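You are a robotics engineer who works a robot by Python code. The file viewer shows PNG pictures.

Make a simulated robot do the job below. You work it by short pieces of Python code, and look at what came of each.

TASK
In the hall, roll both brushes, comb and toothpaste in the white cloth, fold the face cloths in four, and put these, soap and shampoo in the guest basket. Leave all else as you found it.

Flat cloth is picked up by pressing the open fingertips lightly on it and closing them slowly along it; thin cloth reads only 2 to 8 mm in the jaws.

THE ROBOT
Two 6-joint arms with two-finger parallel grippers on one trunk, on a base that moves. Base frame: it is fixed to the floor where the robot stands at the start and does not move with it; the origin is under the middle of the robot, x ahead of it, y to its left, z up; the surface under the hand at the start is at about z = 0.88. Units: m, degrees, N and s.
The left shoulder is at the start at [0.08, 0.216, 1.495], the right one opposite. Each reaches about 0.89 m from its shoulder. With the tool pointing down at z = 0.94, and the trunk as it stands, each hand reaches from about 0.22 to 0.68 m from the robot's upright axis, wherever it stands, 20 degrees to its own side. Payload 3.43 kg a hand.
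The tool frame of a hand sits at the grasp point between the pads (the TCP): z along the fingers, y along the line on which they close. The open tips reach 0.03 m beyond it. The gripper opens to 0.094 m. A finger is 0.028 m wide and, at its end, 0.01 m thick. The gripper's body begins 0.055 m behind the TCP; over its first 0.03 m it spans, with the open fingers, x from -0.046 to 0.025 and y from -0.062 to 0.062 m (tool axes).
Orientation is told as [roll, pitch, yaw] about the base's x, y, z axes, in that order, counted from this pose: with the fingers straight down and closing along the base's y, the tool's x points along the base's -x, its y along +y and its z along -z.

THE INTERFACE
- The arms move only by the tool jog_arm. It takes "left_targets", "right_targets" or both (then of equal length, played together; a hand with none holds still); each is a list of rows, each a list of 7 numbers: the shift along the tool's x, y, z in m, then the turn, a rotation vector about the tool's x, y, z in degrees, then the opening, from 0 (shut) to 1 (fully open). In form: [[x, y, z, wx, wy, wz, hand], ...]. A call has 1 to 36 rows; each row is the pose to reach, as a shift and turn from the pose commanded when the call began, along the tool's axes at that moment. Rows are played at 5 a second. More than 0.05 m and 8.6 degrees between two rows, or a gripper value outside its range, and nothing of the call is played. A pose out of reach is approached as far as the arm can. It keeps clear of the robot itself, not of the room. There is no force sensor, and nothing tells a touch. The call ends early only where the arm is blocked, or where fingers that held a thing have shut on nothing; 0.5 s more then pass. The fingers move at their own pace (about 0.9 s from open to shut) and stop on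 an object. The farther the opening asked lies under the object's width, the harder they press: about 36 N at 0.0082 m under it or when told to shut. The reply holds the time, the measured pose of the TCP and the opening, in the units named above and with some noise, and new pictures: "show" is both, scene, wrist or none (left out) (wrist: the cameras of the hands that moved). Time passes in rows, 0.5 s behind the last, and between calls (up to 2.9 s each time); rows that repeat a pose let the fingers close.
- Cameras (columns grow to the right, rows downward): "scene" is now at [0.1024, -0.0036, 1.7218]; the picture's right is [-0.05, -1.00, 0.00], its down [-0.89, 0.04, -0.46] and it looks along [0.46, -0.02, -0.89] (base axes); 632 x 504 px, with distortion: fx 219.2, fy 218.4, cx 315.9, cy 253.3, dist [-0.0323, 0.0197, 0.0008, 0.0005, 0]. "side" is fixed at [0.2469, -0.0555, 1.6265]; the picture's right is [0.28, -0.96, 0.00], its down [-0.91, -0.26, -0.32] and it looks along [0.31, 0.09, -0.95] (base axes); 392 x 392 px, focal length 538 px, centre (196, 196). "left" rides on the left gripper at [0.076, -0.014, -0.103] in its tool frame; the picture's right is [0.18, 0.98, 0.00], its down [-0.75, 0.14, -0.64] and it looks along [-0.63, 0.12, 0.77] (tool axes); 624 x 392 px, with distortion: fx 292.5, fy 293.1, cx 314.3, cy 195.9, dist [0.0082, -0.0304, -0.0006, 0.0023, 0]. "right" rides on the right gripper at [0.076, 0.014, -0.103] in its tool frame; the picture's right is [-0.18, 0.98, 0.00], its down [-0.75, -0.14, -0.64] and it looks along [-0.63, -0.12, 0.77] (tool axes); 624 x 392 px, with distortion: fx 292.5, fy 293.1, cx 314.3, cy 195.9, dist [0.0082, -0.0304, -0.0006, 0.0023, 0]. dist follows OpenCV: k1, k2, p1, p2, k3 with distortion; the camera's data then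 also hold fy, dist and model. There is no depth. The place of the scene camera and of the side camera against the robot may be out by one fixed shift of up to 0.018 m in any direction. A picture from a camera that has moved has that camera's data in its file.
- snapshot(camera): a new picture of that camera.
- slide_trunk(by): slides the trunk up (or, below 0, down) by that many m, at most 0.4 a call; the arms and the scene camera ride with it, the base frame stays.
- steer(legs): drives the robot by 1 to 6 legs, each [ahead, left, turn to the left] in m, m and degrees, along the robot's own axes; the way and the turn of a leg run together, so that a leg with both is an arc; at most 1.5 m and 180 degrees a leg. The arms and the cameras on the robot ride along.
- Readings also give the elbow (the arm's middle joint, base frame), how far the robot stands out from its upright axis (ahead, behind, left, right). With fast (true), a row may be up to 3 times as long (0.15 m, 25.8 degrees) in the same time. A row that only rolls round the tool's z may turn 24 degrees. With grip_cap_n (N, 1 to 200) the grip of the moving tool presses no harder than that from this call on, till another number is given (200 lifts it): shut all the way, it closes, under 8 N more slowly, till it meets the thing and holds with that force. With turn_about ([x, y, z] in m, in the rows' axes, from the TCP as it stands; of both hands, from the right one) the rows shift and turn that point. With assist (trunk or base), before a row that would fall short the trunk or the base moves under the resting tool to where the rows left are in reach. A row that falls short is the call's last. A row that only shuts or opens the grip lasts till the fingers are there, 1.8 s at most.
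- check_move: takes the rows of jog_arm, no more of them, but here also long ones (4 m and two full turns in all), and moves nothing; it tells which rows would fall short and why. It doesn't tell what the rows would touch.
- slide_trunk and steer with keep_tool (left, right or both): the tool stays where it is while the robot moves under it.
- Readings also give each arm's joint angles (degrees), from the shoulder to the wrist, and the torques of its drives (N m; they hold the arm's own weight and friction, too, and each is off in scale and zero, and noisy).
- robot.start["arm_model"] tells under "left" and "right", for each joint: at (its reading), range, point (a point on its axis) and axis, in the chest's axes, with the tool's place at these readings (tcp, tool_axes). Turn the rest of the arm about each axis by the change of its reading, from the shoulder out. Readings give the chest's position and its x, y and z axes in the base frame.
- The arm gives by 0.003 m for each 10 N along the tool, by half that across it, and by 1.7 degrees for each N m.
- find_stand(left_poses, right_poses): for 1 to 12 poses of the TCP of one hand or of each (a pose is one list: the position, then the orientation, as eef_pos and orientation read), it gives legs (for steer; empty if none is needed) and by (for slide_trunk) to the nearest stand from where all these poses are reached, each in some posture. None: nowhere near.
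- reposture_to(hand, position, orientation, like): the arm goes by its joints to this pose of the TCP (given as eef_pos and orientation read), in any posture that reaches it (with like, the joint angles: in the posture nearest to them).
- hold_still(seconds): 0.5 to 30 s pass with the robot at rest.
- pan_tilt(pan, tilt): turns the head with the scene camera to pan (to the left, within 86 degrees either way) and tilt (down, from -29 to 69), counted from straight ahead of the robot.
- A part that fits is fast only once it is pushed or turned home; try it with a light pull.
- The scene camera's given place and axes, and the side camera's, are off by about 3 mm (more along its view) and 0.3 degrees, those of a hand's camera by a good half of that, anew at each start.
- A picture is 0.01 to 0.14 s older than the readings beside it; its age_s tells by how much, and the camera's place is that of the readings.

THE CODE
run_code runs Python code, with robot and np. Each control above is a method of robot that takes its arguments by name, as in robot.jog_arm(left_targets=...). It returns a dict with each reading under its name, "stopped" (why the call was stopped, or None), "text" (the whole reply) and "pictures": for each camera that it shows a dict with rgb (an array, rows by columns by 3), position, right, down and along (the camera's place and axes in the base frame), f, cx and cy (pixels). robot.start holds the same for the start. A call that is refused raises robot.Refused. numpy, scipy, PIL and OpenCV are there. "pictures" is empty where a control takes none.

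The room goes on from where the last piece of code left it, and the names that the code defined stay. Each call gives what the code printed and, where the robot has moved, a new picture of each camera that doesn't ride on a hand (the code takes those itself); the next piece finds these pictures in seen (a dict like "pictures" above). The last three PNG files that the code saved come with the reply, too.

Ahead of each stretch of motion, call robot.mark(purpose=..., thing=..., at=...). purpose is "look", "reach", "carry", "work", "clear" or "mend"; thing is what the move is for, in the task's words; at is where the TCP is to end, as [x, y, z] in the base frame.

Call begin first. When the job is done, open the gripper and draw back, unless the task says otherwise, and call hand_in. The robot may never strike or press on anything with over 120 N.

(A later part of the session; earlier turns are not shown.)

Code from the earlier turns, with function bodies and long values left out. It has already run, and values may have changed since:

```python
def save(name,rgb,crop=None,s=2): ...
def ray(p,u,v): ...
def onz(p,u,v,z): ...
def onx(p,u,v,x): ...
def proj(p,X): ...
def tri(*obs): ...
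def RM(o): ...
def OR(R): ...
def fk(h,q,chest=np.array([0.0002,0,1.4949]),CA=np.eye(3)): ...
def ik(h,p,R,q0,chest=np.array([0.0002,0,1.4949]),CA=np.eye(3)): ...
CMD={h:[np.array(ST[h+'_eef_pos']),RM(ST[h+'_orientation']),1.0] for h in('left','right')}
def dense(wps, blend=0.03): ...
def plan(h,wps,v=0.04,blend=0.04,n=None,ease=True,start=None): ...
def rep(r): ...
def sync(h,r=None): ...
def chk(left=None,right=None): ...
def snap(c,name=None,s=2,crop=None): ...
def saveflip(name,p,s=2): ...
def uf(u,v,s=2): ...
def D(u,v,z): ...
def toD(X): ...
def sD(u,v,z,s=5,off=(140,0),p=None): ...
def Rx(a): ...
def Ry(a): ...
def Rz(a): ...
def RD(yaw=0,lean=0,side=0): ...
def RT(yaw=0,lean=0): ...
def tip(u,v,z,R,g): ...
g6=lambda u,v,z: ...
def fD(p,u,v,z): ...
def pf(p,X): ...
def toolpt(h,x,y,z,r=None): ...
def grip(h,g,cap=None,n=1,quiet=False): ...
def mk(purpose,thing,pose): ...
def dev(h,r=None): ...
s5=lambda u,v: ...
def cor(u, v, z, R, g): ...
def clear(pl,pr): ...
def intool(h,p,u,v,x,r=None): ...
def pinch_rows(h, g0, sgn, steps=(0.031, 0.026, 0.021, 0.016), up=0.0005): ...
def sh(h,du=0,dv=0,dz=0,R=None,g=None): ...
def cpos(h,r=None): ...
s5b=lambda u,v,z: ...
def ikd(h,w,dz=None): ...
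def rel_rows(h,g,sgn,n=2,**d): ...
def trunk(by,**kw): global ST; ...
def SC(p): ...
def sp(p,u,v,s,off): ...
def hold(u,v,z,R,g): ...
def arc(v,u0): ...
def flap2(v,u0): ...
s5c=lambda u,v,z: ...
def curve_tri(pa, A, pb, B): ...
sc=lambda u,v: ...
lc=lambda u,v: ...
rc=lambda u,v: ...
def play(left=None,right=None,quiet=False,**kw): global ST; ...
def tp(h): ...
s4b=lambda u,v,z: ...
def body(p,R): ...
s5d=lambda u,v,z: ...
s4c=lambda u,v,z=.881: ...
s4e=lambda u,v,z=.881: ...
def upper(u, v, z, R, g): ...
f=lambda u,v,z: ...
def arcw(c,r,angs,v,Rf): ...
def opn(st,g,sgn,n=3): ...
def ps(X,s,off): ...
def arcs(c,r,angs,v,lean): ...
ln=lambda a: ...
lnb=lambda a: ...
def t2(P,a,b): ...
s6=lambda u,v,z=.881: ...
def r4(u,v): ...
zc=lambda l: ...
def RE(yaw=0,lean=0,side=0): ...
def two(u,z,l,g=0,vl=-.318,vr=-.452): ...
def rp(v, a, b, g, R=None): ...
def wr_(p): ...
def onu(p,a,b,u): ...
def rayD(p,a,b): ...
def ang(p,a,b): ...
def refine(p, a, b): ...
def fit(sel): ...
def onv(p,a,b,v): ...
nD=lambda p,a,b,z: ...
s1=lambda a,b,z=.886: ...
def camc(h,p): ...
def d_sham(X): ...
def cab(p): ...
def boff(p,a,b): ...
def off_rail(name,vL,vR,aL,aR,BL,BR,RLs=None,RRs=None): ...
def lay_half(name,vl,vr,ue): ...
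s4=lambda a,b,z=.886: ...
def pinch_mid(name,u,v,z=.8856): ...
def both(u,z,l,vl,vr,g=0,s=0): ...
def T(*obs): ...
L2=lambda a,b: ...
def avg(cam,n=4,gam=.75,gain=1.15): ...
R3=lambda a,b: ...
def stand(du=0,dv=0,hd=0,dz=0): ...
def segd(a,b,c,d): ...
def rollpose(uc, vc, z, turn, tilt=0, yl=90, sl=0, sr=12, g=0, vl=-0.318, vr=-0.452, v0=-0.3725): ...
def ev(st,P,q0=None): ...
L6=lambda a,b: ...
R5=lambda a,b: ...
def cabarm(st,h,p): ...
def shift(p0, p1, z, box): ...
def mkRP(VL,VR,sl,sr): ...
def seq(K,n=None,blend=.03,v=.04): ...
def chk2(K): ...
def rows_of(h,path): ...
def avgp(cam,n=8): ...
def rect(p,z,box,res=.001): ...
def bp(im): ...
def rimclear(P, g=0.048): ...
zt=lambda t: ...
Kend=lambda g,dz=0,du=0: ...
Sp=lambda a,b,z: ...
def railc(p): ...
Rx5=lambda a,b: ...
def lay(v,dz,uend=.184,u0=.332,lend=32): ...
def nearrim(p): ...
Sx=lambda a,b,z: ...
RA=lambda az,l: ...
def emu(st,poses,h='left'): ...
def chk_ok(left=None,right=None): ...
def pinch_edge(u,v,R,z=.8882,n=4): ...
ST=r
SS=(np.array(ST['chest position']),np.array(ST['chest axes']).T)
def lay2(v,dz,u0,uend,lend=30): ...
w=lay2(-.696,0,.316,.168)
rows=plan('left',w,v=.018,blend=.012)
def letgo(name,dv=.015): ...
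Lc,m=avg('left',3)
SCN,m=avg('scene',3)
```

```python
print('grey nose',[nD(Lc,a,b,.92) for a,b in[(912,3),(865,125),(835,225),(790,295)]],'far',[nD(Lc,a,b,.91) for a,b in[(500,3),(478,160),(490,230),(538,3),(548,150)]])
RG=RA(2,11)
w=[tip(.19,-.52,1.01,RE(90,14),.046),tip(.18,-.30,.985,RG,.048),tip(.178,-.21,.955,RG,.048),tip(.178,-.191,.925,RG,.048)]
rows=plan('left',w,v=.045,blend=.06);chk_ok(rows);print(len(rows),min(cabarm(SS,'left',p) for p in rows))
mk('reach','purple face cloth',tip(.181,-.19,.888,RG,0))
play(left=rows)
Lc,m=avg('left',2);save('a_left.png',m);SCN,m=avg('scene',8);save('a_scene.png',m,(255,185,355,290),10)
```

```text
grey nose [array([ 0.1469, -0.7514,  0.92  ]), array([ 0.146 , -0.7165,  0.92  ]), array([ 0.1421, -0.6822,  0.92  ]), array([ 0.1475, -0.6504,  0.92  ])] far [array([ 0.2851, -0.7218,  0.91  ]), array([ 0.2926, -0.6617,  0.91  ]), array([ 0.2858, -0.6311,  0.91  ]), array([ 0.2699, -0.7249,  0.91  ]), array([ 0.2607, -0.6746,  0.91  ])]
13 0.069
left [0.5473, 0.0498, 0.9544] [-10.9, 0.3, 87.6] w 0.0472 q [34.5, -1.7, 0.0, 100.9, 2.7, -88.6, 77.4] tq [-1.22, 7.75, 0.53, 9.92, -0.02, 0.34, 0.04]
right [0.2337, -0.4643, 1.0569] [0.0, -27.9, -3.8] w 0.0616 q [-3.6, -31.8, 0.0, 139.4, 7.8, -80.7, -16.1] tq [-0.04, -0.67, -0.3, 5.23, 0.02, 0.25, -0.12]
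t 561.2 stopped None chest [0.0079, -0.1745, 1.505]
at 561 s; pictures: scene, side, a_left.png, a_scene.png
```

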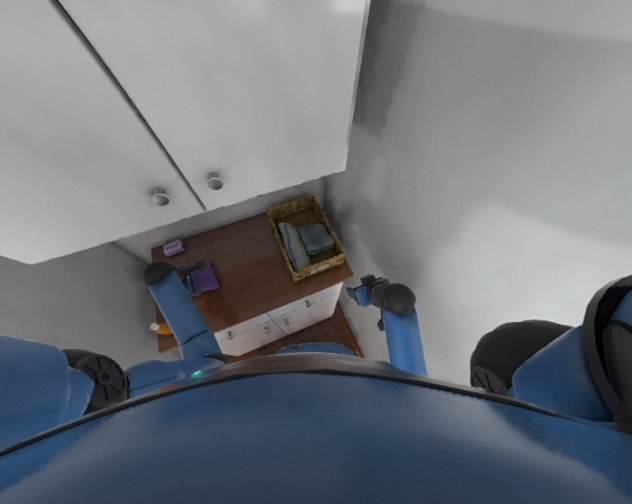

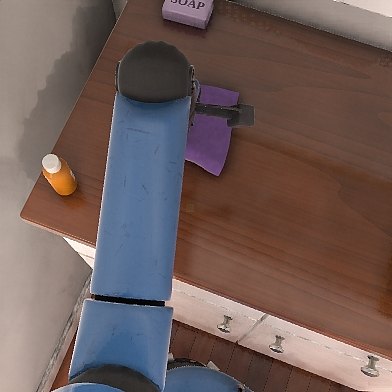

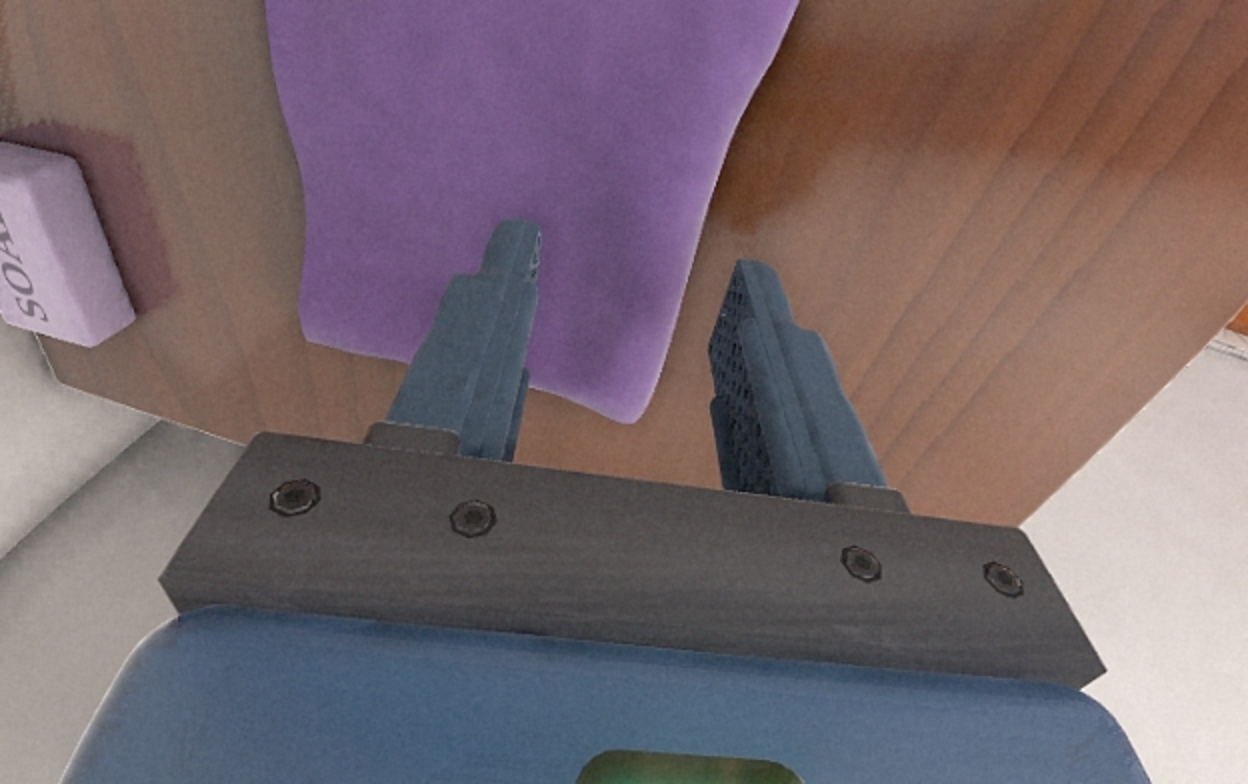

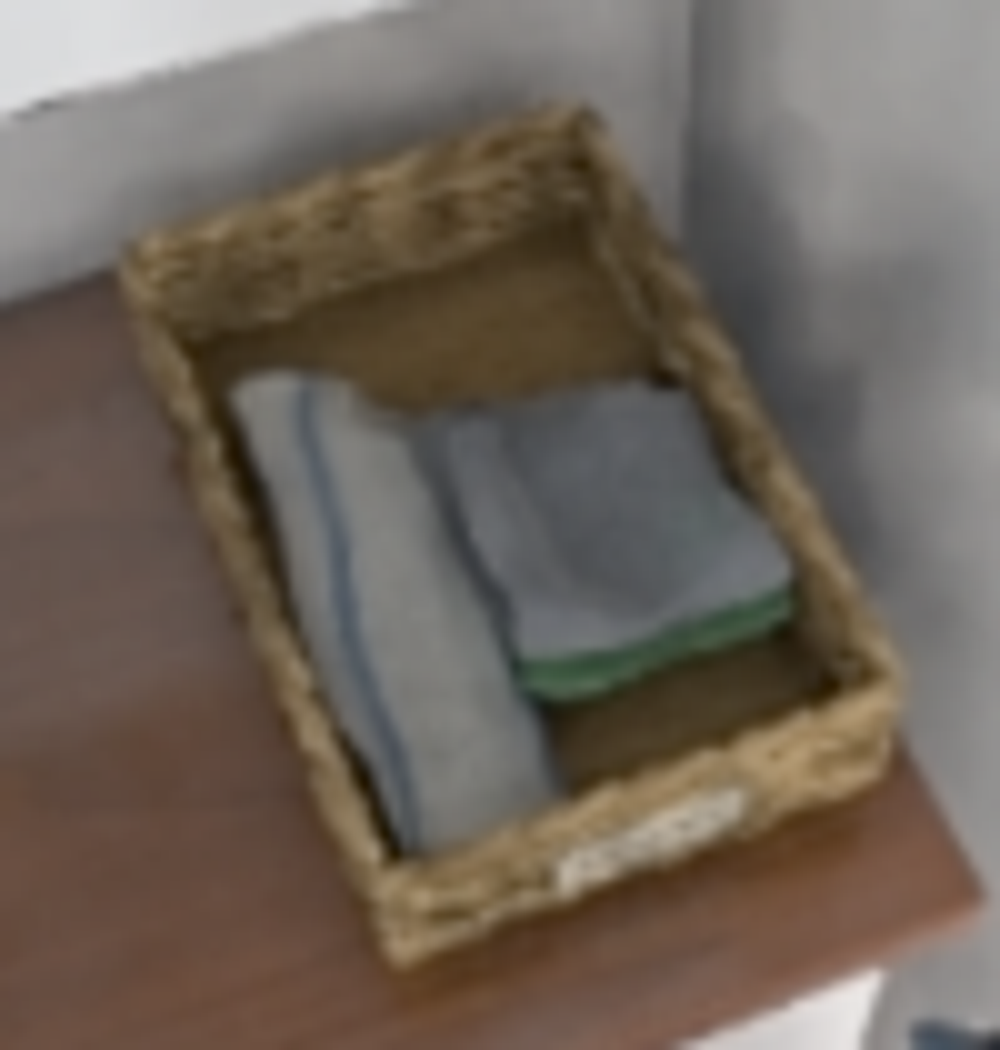

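```python
print('nose',[nD(Lc,a,b,.893)[:2] for a,b in[(799,3),(735,130),(705,215),(680,305),(645,410)]])
RG=RA(2,12);u,v,z=.179,-.191,.8883
rows=plan('left',[tip(u,v,z,RG,.042)],n=4)
for g,dz in((.036,.0004),(.029,.001),(.023,.0015),(0,.002),(0,.002)): rows.append(tip(u,v,z+dz,RG,g))
chk_ok(rows);play(left=rows,quiet=True,grip_cap_n=25);print(dev('left'),ST['left_width'])
Lc=snap('left','a_left0.png')
assert ST['left_width']>.009
w=[tip(.186,v,.925,RA(2,16),0),tip(.212,v,.975,RA(2,24),0),tip(.235,-.215,1.03,RA(1,33),0),tip(.238,-.27,1.07,RE(90,38),0)]
rows=plan('left',w,v=.025,blend=.03);chk_ok(rows);print(min(cabarm(SS,'left',p) for p in rows))
mk('carry','purple face cloth',tip(.175,-.697,.944,RE(90,32),0))
play(left=rows)
Lc=snap('left','a_left.png');Rc=snap('right');save('a_right.png',Rc['rgb'],(440,90,624,290),5)
```

```text
nose [array([ 0.1584, -0.2588]), array([ 0.1634, -0.229 ]), array([ 0.1641, -0.2053]), array([ 0.163 , -0.1752]), array([ 0.1634, -0.1293])]
(array([-1.3888, -0.7731,  2.2556]), array([-0. , -0. , -0.2])) 0.0121
0.086
left [0.5887, -0.0328, 1.0935] [-37.9, 0.2, 85.7] w 0.0097 q [21.5, -6.4, 0.0, 124.1, 1.2, -79.8, 88.5] tq [-1.2, 7.5, 0.51, 10.47, 0.09, 0.87, 0.06]
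right [0.2338, -0.4642, 1.0569] [0.0, -27.9, -3.8] w 0.0616 q [-3.6, -31.8, 0.0, 139.4, 7.8, -80.7, -16.1] tq [0.26, -1.04, -0.29, 5.37, 0.07, 0.23, -0.14]
t 567.1 stopped None chest [0.008, -0.1743, 1.505]
at 568 s; pictures: scene, side, a_left0.png, a_left.png, a_right.png
```

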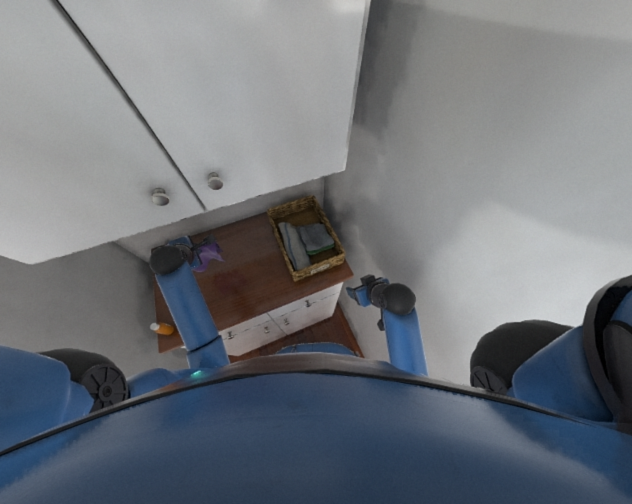

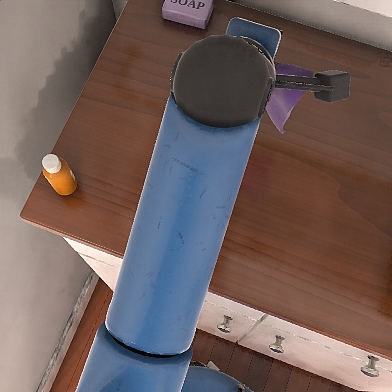

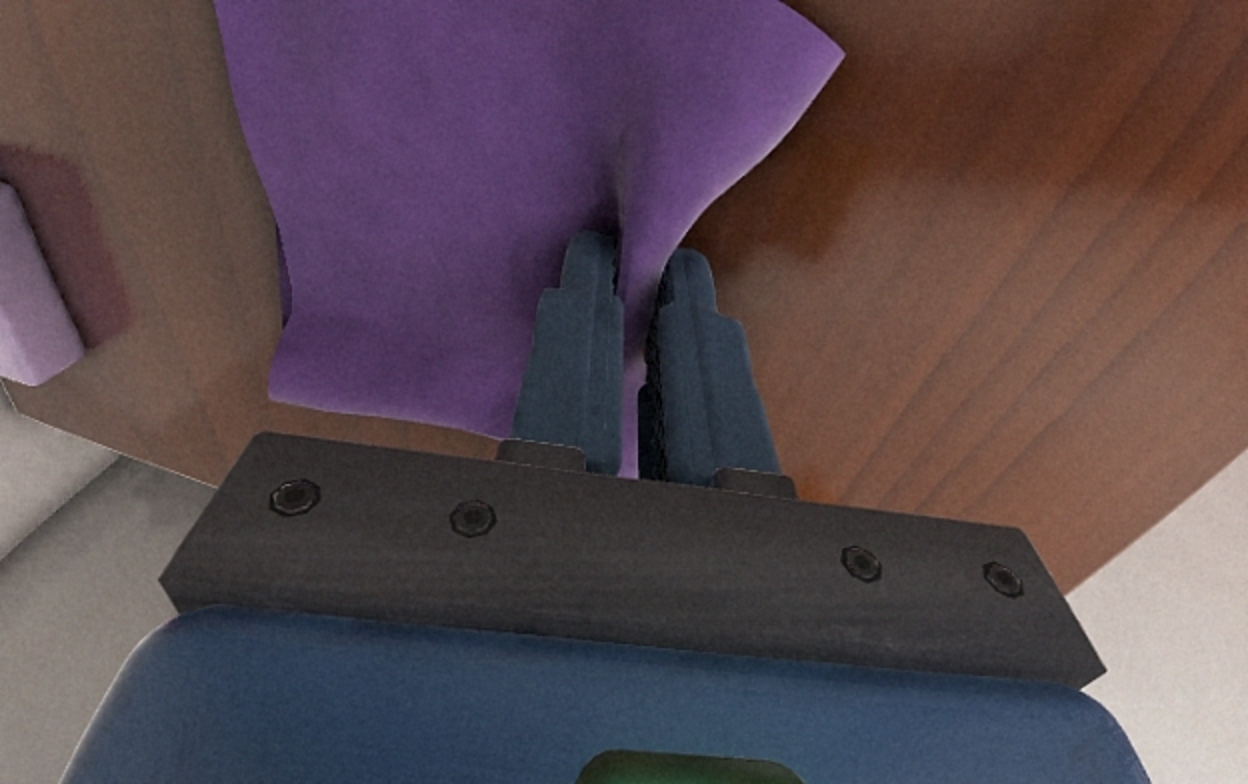

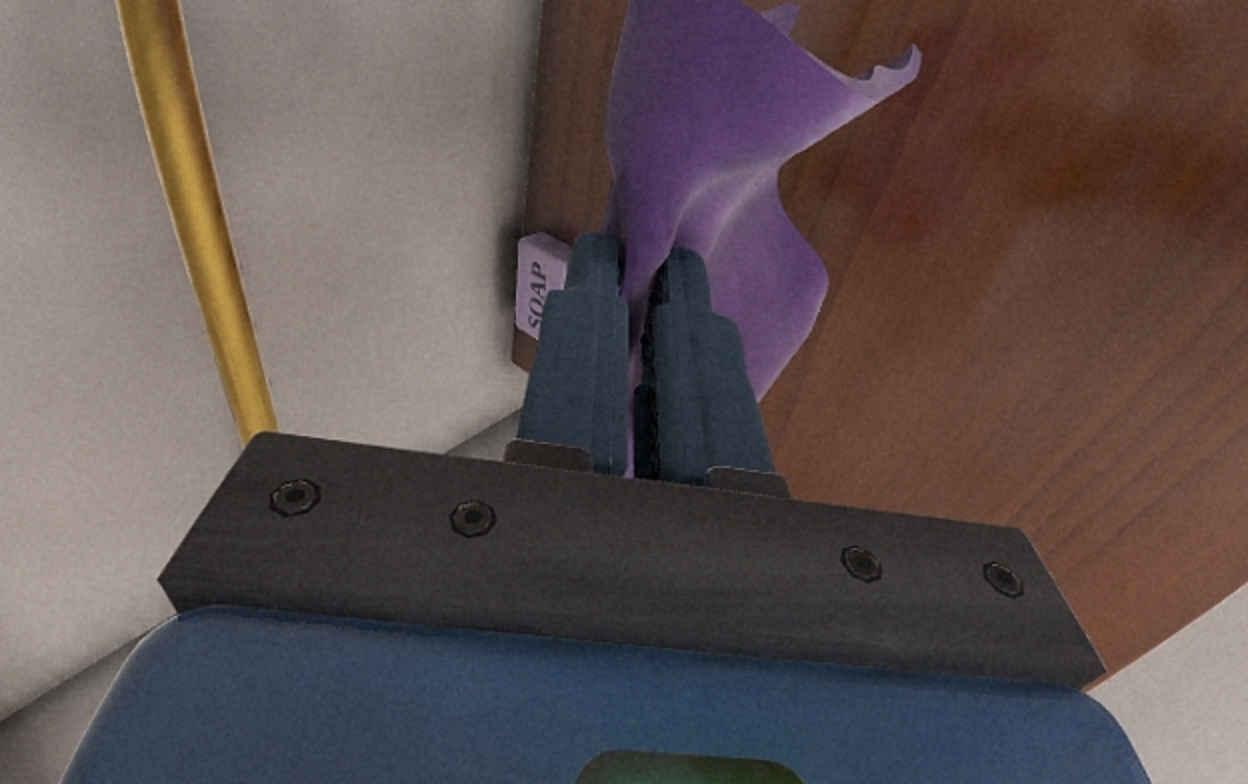

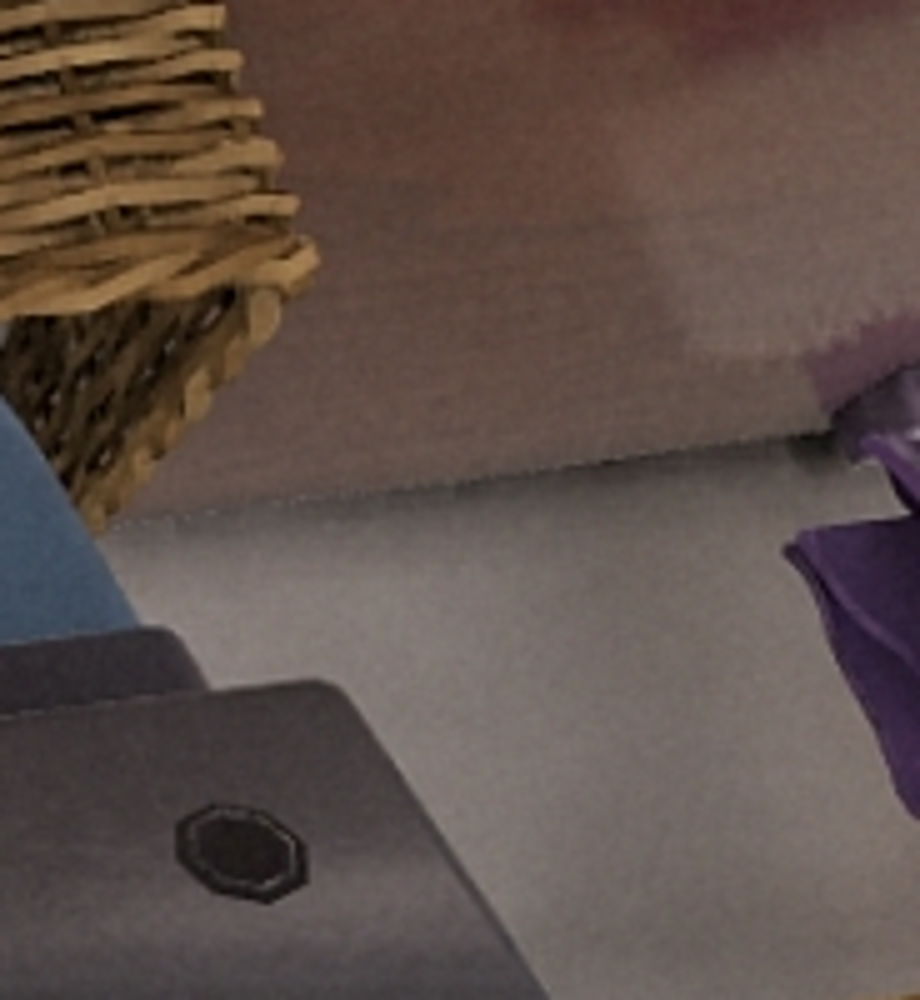

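```python
w=[tip(.238,-.36,1.09,RE(90,40),0),tip(.24,-.53,1.096,RE(90,41),0),tip(.245,-.66,1.096,RE(90,41),0),tip(.265,-.69,1.09,RE(90,41),0),tip(.298,-.692,1.072,RE(90,42),0)]
rows=plan('left',w,v=.03,blend=.05);chk_ok(rows);print(min(cabarm(SS,'left',p) for p in rows),min(railc(p) for p in rows))
play(left=rows)
Lc=snap('left','a_left.png');Rc,m=avg('right',1);save('a_right.png',m,(240,110,480,270),5)
```

```text
0.057 0.083
left [0.6155, -0.4575, 1.0948] [-41.8, 0.1, 85.6] w 0.0097 q [-30.6, 30.9, 0.0, 71.9, -31.9, -75.4, 140.8] tq [-0.24, 17.86, 0.65, 10.4, -0.75, 0.6, 0.03]
right [0.2337, -0.4642, 1.0569] [0.0, -27.9, -3.8] w 0.0616 q [-3.6, -31.8, 0.0, 139.4, 7.8, -80.7, -16.1] tq [0.05, -0.44, -0.45, 5.3, 0.05, 0.23, -0.14]
t 573.3 stopped None chest [0.0079, -0.1743, 1.505]
at 574 s; pictures: scene, side, a_left.png, a_right.png
```

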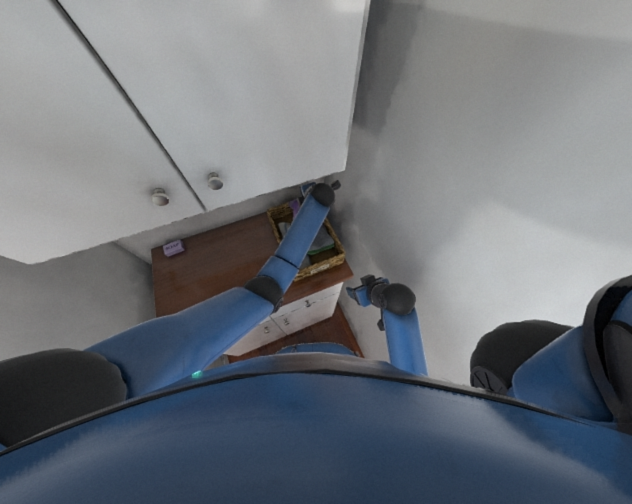

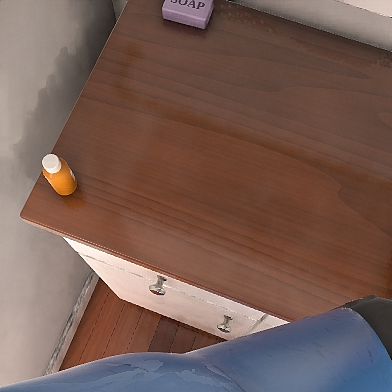

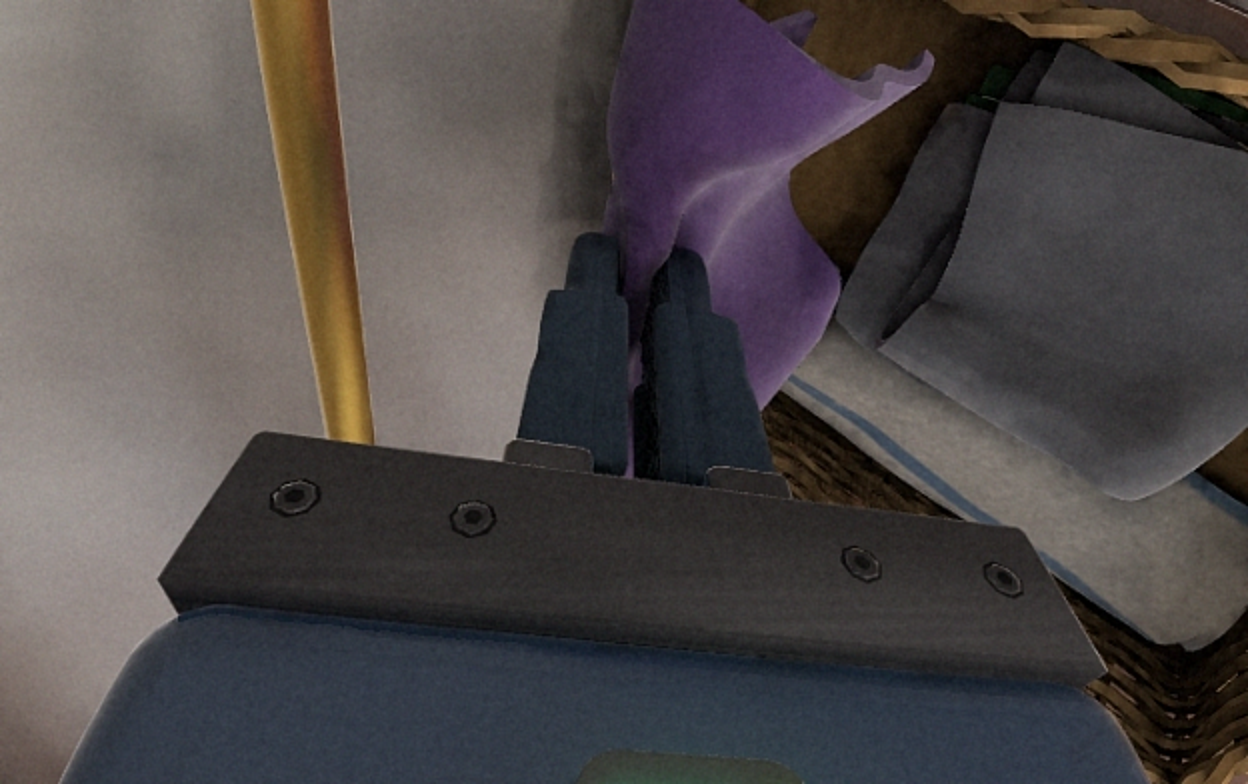

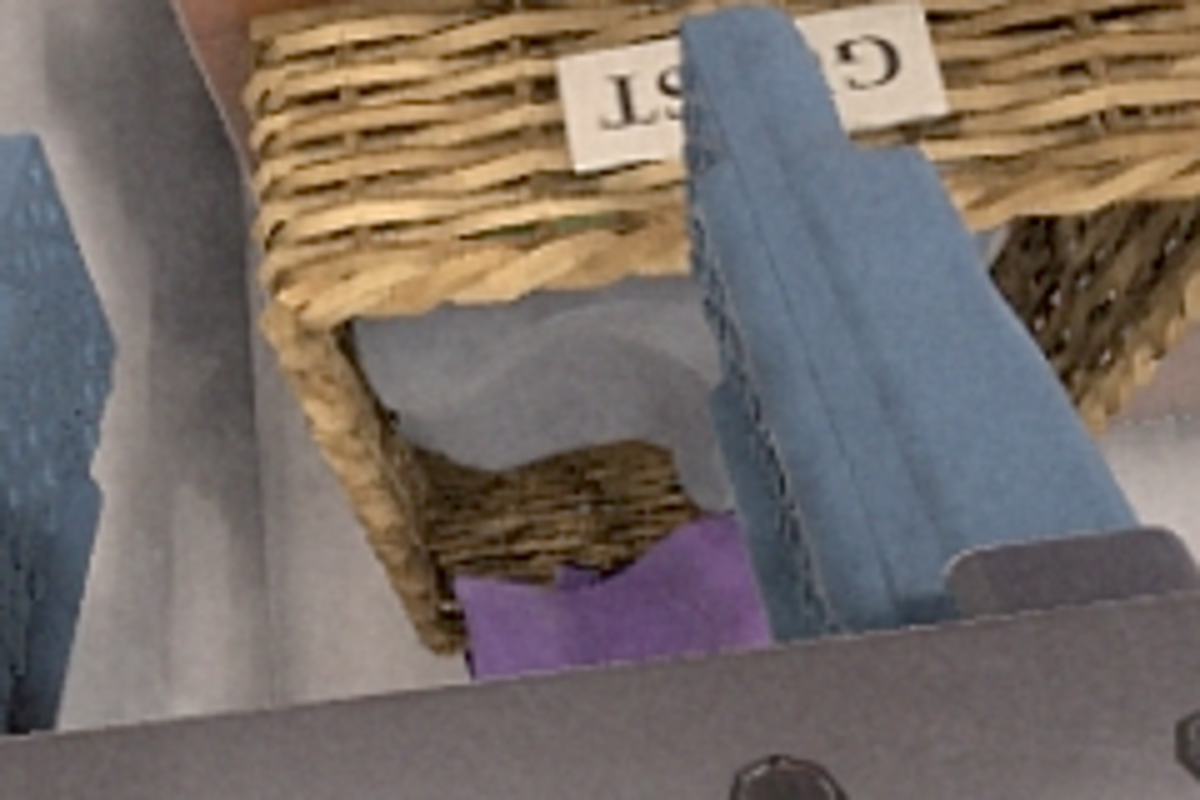

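```python
Lc,m=avg('left',6,.6,1.2);save('a_left.png',m,(400,0,624,270),4.5)
print('grey',[nD(Lc,a,b,z) for a,b,z in[(1000,100,.918),(1065,43,.912),(1035,52,.908),(948,103,.905),(878,348,.935),(836,318,.922),(1130,500,.935)]],'green',nD(Lc,992,68,.895))
print('right near corner',T(L2(930,55),Rx5(456,577)))
print('left flute',T(L2(840,280),Rx5(712,515)))
print('grey far-left',T(L2(878,348),Rx5(715,505)))
```

```text
grey [array([ 0.2666, -0.7411,  0.918 ]), array([ 0.2573, -0.7624,  0.912 ]), array([ 0.2653, -0.7572,  0.908 ]), array([ 0.2858, -0.7332,  0.905 ]), array([ 0.259 , -0.6427,  0.935 ]), array([ 0.2843, -0.6392,  0.922 ]), array([ 0.1544, -0.6384,  0.935 ])] green [ 0.2789 -0.7478  0.895 ]
right near corner (array([ 0.283, -0.751,  0.963]), [0.0004, 0.0004])
left flute (array([ 0.283, -0.663,  0.95 ]), [0.0052, 0.0052])
grey far-left (array([ 0.255, -0.658,  0.959]), [0.0024, 0.0024])
at 574 s; pictures: a_left.png
```

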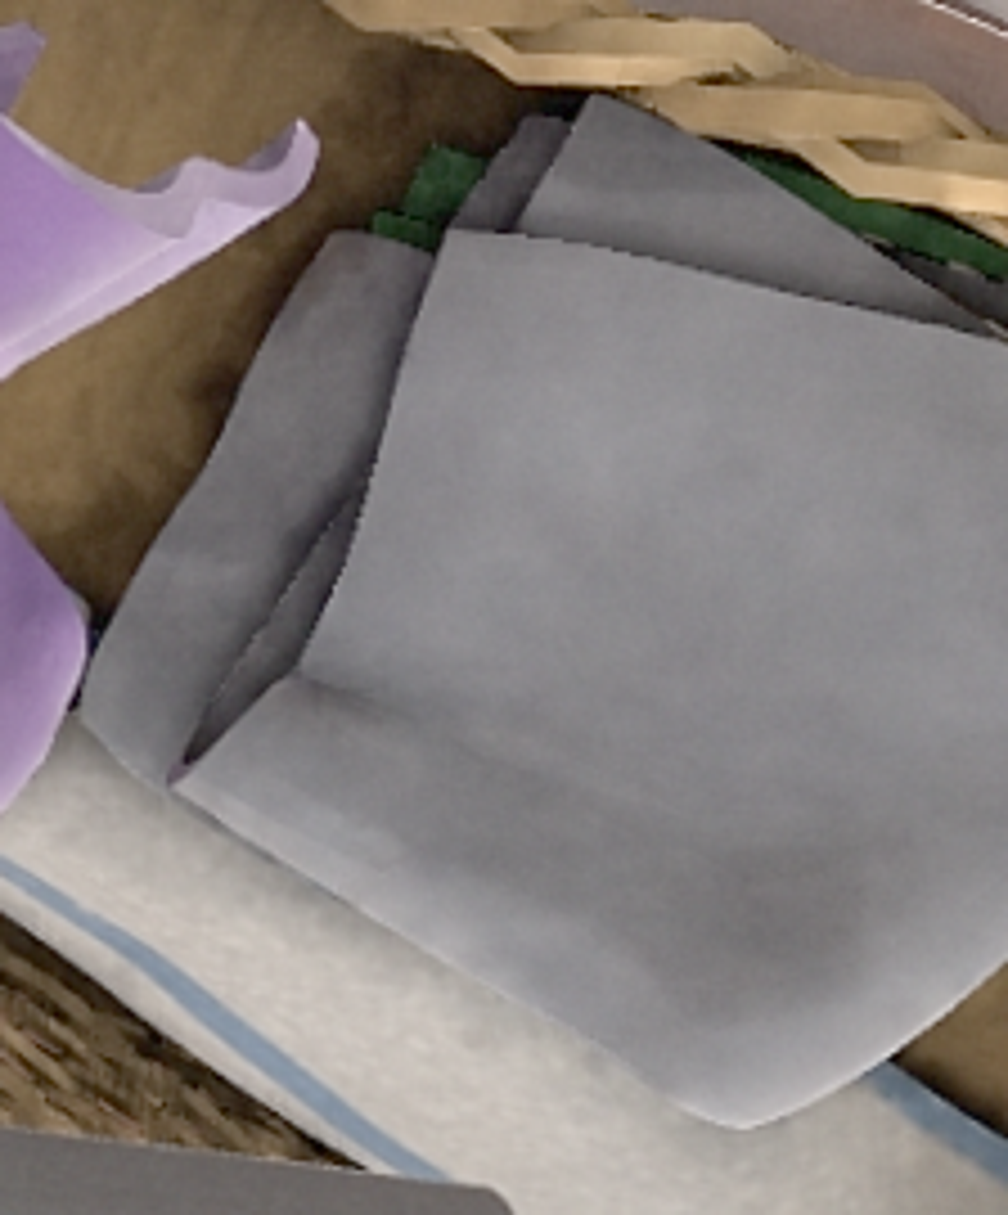

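```python
w=lay2(-.695,.019,.318,.174,31);rows=plan('left',w,v=.018,blend=.012);chk_ok(rows)
print(len(rows),min(railc(p) for p in rows),min(nearrim(p) for p in rows))
play(left=rows)
Lc,m=avg('left',2);save('a_left.png',m);SCN,m=avg('scene',3);save('a_scene.png',m,(255,185,355,290),10)
```

```text
13 0.056 0.028
left [0.4961, -0.4516, 0.9715] [-31.2, 0.0, 85.6] w 0.0097 q [-38.9, 21.8, 0.0, 68.5, -27.3, -74.6, 152.2] tq [-1.34, 14.83, 0.38, 9.55, -0.36, 0.32, 0.05]
right [0.2337, -0.4643, 1.0569] [0.0, -27.9, -3.8] w 0.0616 q [-3.6, -31.8, 0.0, 139.4, 7.8, -80.7, -16.1] tq [0.06, -0.9, -0.28, 5.3, 0.05, 0.24, -0.13]
t 577.0 stopped None chest [0.0079, -0.1744, 1.505]
at 577 s; pictures: scene, side, a_left.png, a_scene.png
```

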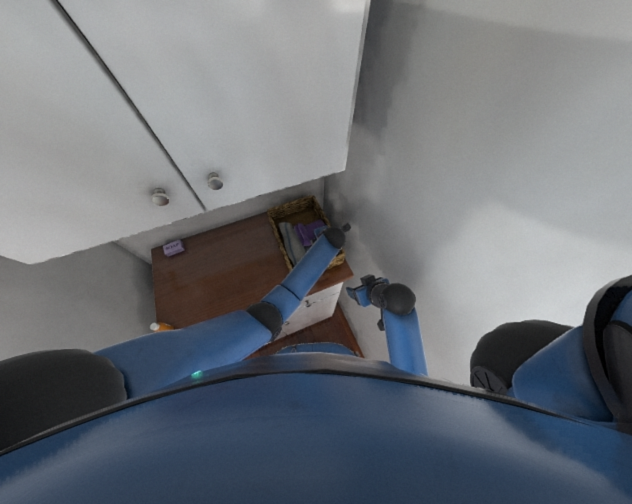

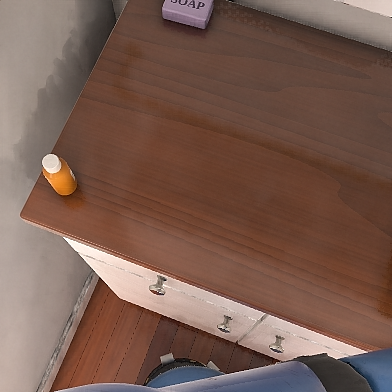

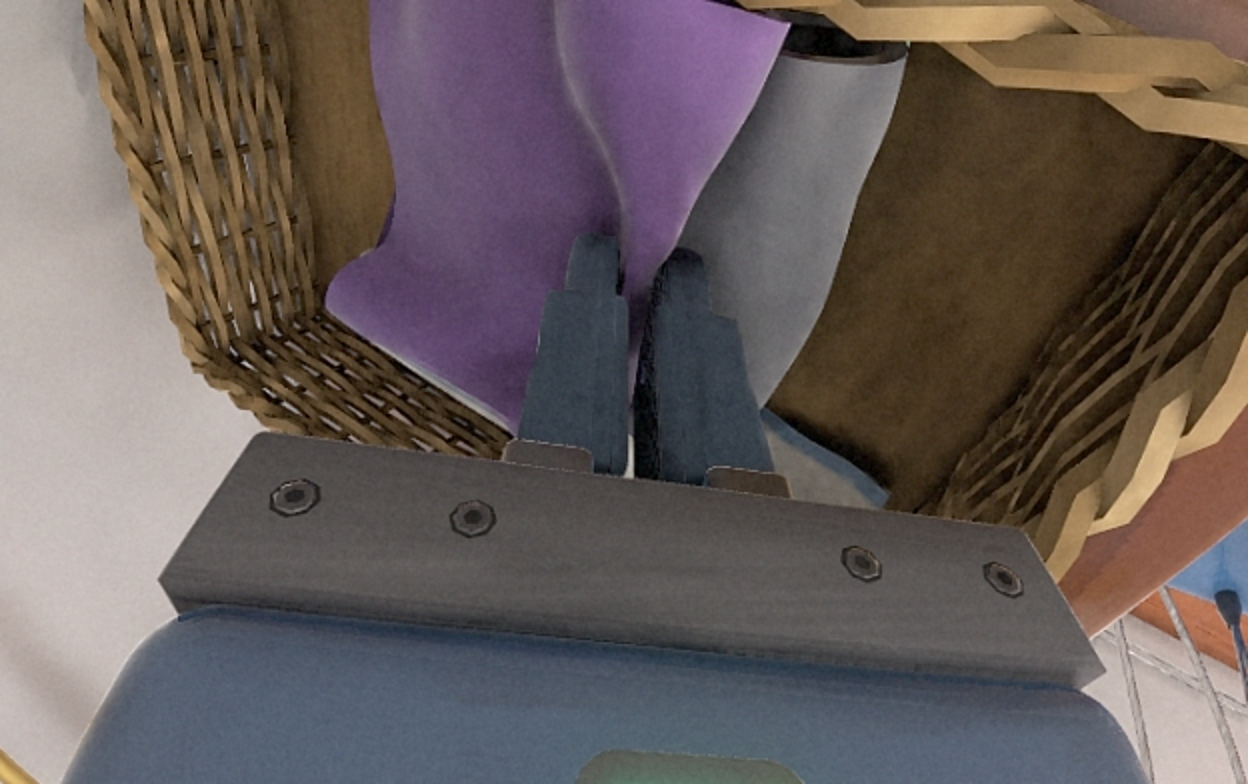

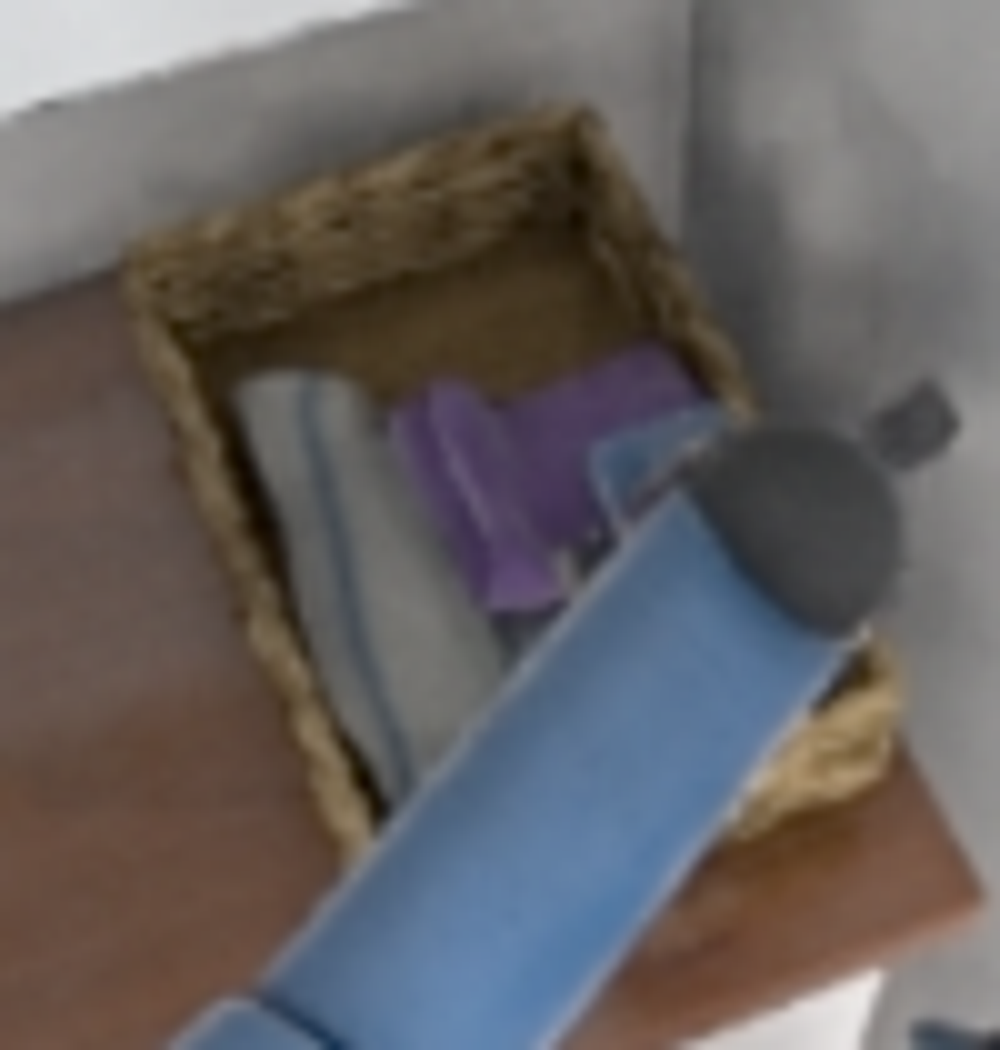

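```python
p,R,_=CMD['left'];u,v,z=toD(p+.03*R[:,2])
rows=[(p,R,g/.094) for g in(.016,.026,.028,.028)]
w=[tip(u-.014,v,z+.03,RE(90,28),.028),tip(u-.012,v+.005,1.008,RE(86,23),.034),tip(u,v+.03,1.018,RE(72,20),.04)]
rows+=plan('left',w,v=.03,blend=.02,start=rows[-1]);chk_ok(rows)
print(min(nearrim(p) for p in rows),min(cabarm(SS,'left',p) for p in rows))
mk('clear','purple face cloth',w[-1]);play(left=rows,quiet=True)
Lc,m=avg('left',3);save('a_left.png',m)
S3,m=avg('side',6,.9,1.1);save('a_side.png',m,(25,140,95,210),12)
for l in(0,6,12):
  for az in(0,15):
    Rs=Rz(az)@RE(0,l)
    K=[tip(.19,-.5,1.015,RE(40,16),.05),tip(.16,-.25,1.0,RE(10,10),.06),tip(.066,-.051,.99,Rs,.06),tip(.068,-.051,.91,Rs,.06),tip(.07,-.06,.93,Rs,0),tip(.17,-.28,.96,RE(0,l),0),tip(.14,-.5,1.005,RE(0,l),0),tip(.11,-.70,1.005,RE(0,l),0),tip(.107,-.70,.918,RE(0,l),0)]
    print(l,az,robot.check_move(left_targets=rows_of('left',K))['text'][:140],[ev(SS,(k,CMD['right']))[0][0][1] for k in K])
```

```text
0.028 0.094
0 0 every row is in reach [16, 12, 4, 18, 14, 9, 3, 12, 28]
0 15 every row is in reach [16, 12, 4, 18, 14, 9, 3, 12, 28]
6 0 every row is in reach [16, 12, 8, 22, 19, 15, 7, 14, 29]
6 15 every row is in reach [16, 12, 9, 23, 20, 15, 7, 14, 29]
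12 0 every row is in reach [16, 12, 13, 27, 24, 22, 12, 16, 32]
12 15 every row is in reach [16, 12, 15, 29, 26, 22, 12, 16, 32]
at 581 s; pictures: scene, side, a_left.png, a_side.png
```

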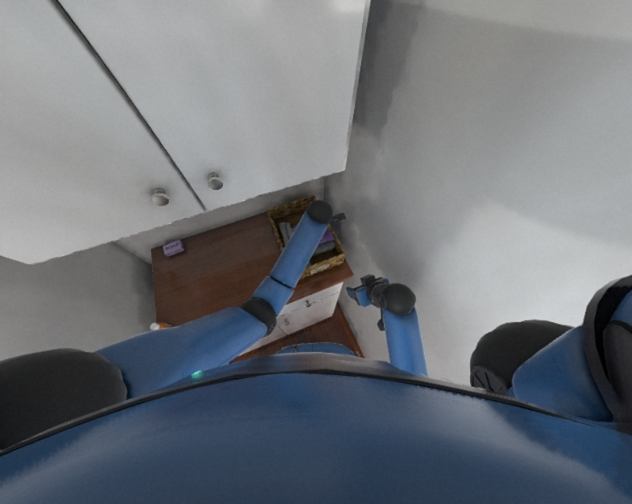

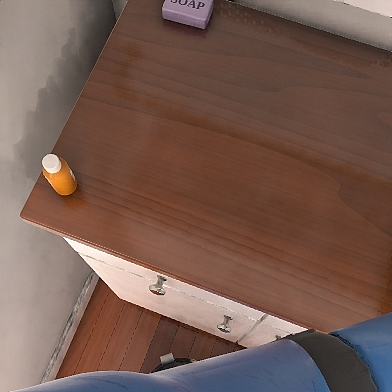

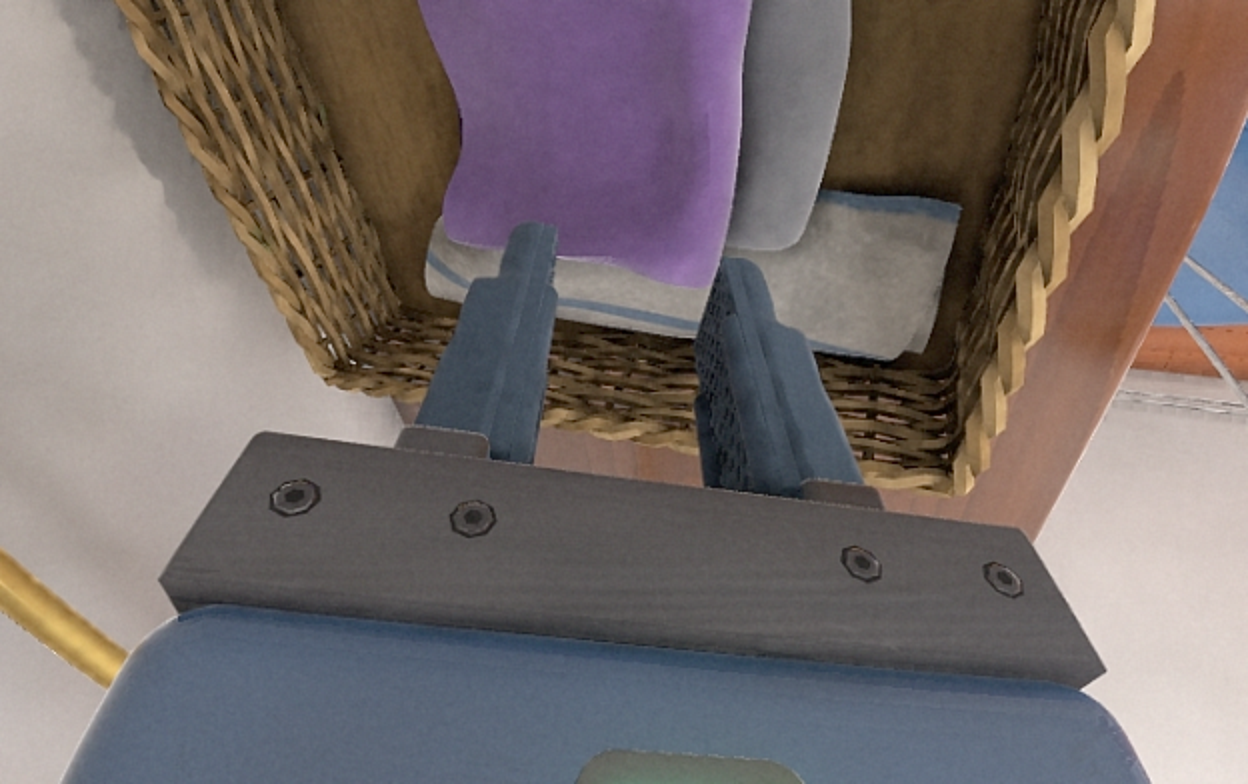

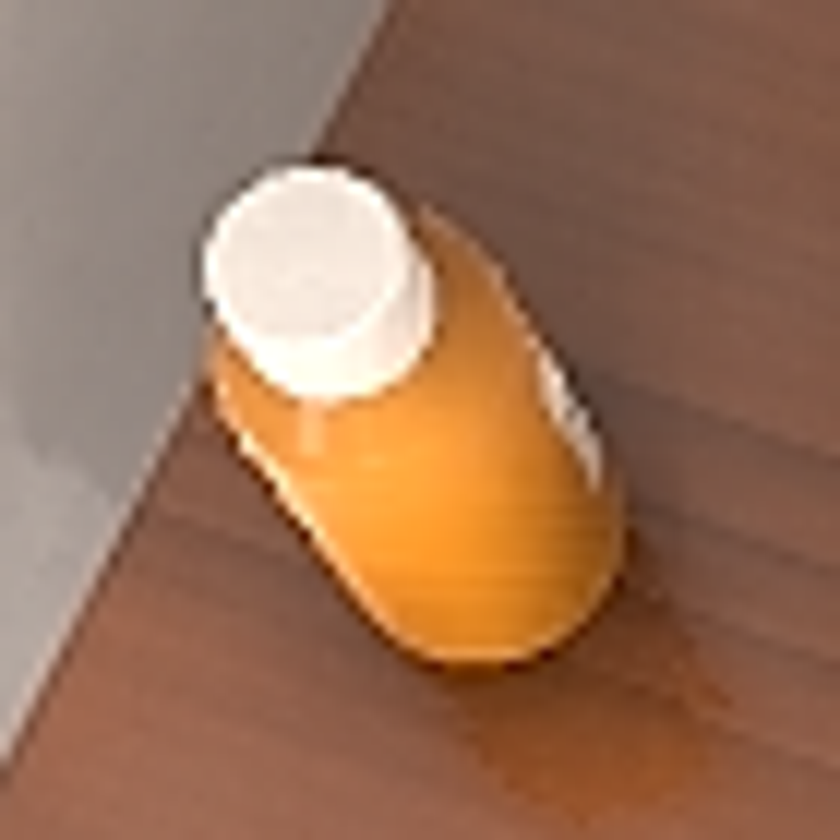

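```python
for z in(.915,.925): print('grey nose',z,[nD(Lc,a,b,z)[:2] for a,b in[(850,5),(846,80),(822,185),(800,240)]])
print('purple nose',[nD(Lc,a,b,.942)[:2] for a,b in[(750,5),(740,120),(728,240),(705,285)]],'far',[nD(Lc,a,b,.925)[:2] for a,b in[(420,3),(460,120)]],nD(Lc,445,225,.95))
print('near wall foot',[nD(Lc,a,b,.888)[:2] for a,b in[(1045,5),(1010,150),(955,330)]],'rim',[nD(Lc,a,b,.96)[:2] for a,b in[(1105,30),(1045,215),(985,400)]])
print('roll right',[nD(Lc,a,b,.897)[:2] for a,b in[(825,190),(900,197),(960,206)]])
RS=RE(0,12)
w=[tip(.18,-.52,1.018,RE(48,17),.048),tip(.15,-.28,1.01,RE(15,14),.058),tip(.075,-.09,1.003,RS,.062),tip(.055,-.051,.995,RS,.062)]
rows=plan('left',w,v=.045,blend=.06);chk_ok(rows);print(len(rows),min(cabarm(SS,'left',p) for p in rows))
mk('reach','shampoo',tip(.072,-.051,.912,RS,0))
play(left=rows)
Lc,m=avg('left',2);save('a_left.png',m);SCN,m=avg('scene',8);save('a_scene.png',m,(255,185,355,290),10)
```

```text
grey nose 0.915 [array([ 0.132 , -0.7106]), array([ 0.1311, -0.6892]), array([ 0.1359, -0.6539]), array([ 0.1425, -0.6317])]
grey nose 0.925 [array([ 0.1314, -0.712 ]), array([ 0.1305, -0.6916]), array([ 0.1352, -0.6579]), array([ 0.1415, -0.6366])]
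purple nose [array([ 0.1576, -0.7165]), array([ 0.1606, -0.6854]), array([ 0.1652, -0.644 ]), array([ 0.1747, -0.6245])] far [array([ 0.2825, -0.7253]), array([ 0.2796, -0.6839])] [ 0.2835 -0.6497  0.95  ]
near wall foot [array([ 0.0735, -0.7032]), array([ 0.0731, -0.6571]), array([ 0.0753, -0.5777])] rim [array([ 0.073, -0.709]), array([ 0.0737, -0.6642]), array([ 0.0732, -0.5977])]
roll right [array([ 0.1359, -0.6448]), array([ 0.1078, -0.6424]), array([ 0.0864, -0.6393])]
16 0.08
left [0.4351, 0.1986, 1.0246] [-0.1, -12.1, -4.3] w 0.0612 q [67.6, -5.9, 0.0, 117.8, 9.2, -103.6, -45.0] tq [-1.31, 6.41, 0.6, 9.61, 0.01, 0.35, 0.07]
right [0.2337, -0.4644, 1.0569] [0.0, -27.9, -3.8] w 0.0616 q [-3.6, -31.8, 0.0, 139.4, 7.8, -80.7, -16.1] tq [-0.04, -0.82, -0.27, 5.43, 0.04, 0.22, -0.14]
t 584.3 stopped None chest [0.0079, -0.1745, 1.505]
at 584 s; pictures: scene, side, a_left.png, a_scene.png
```

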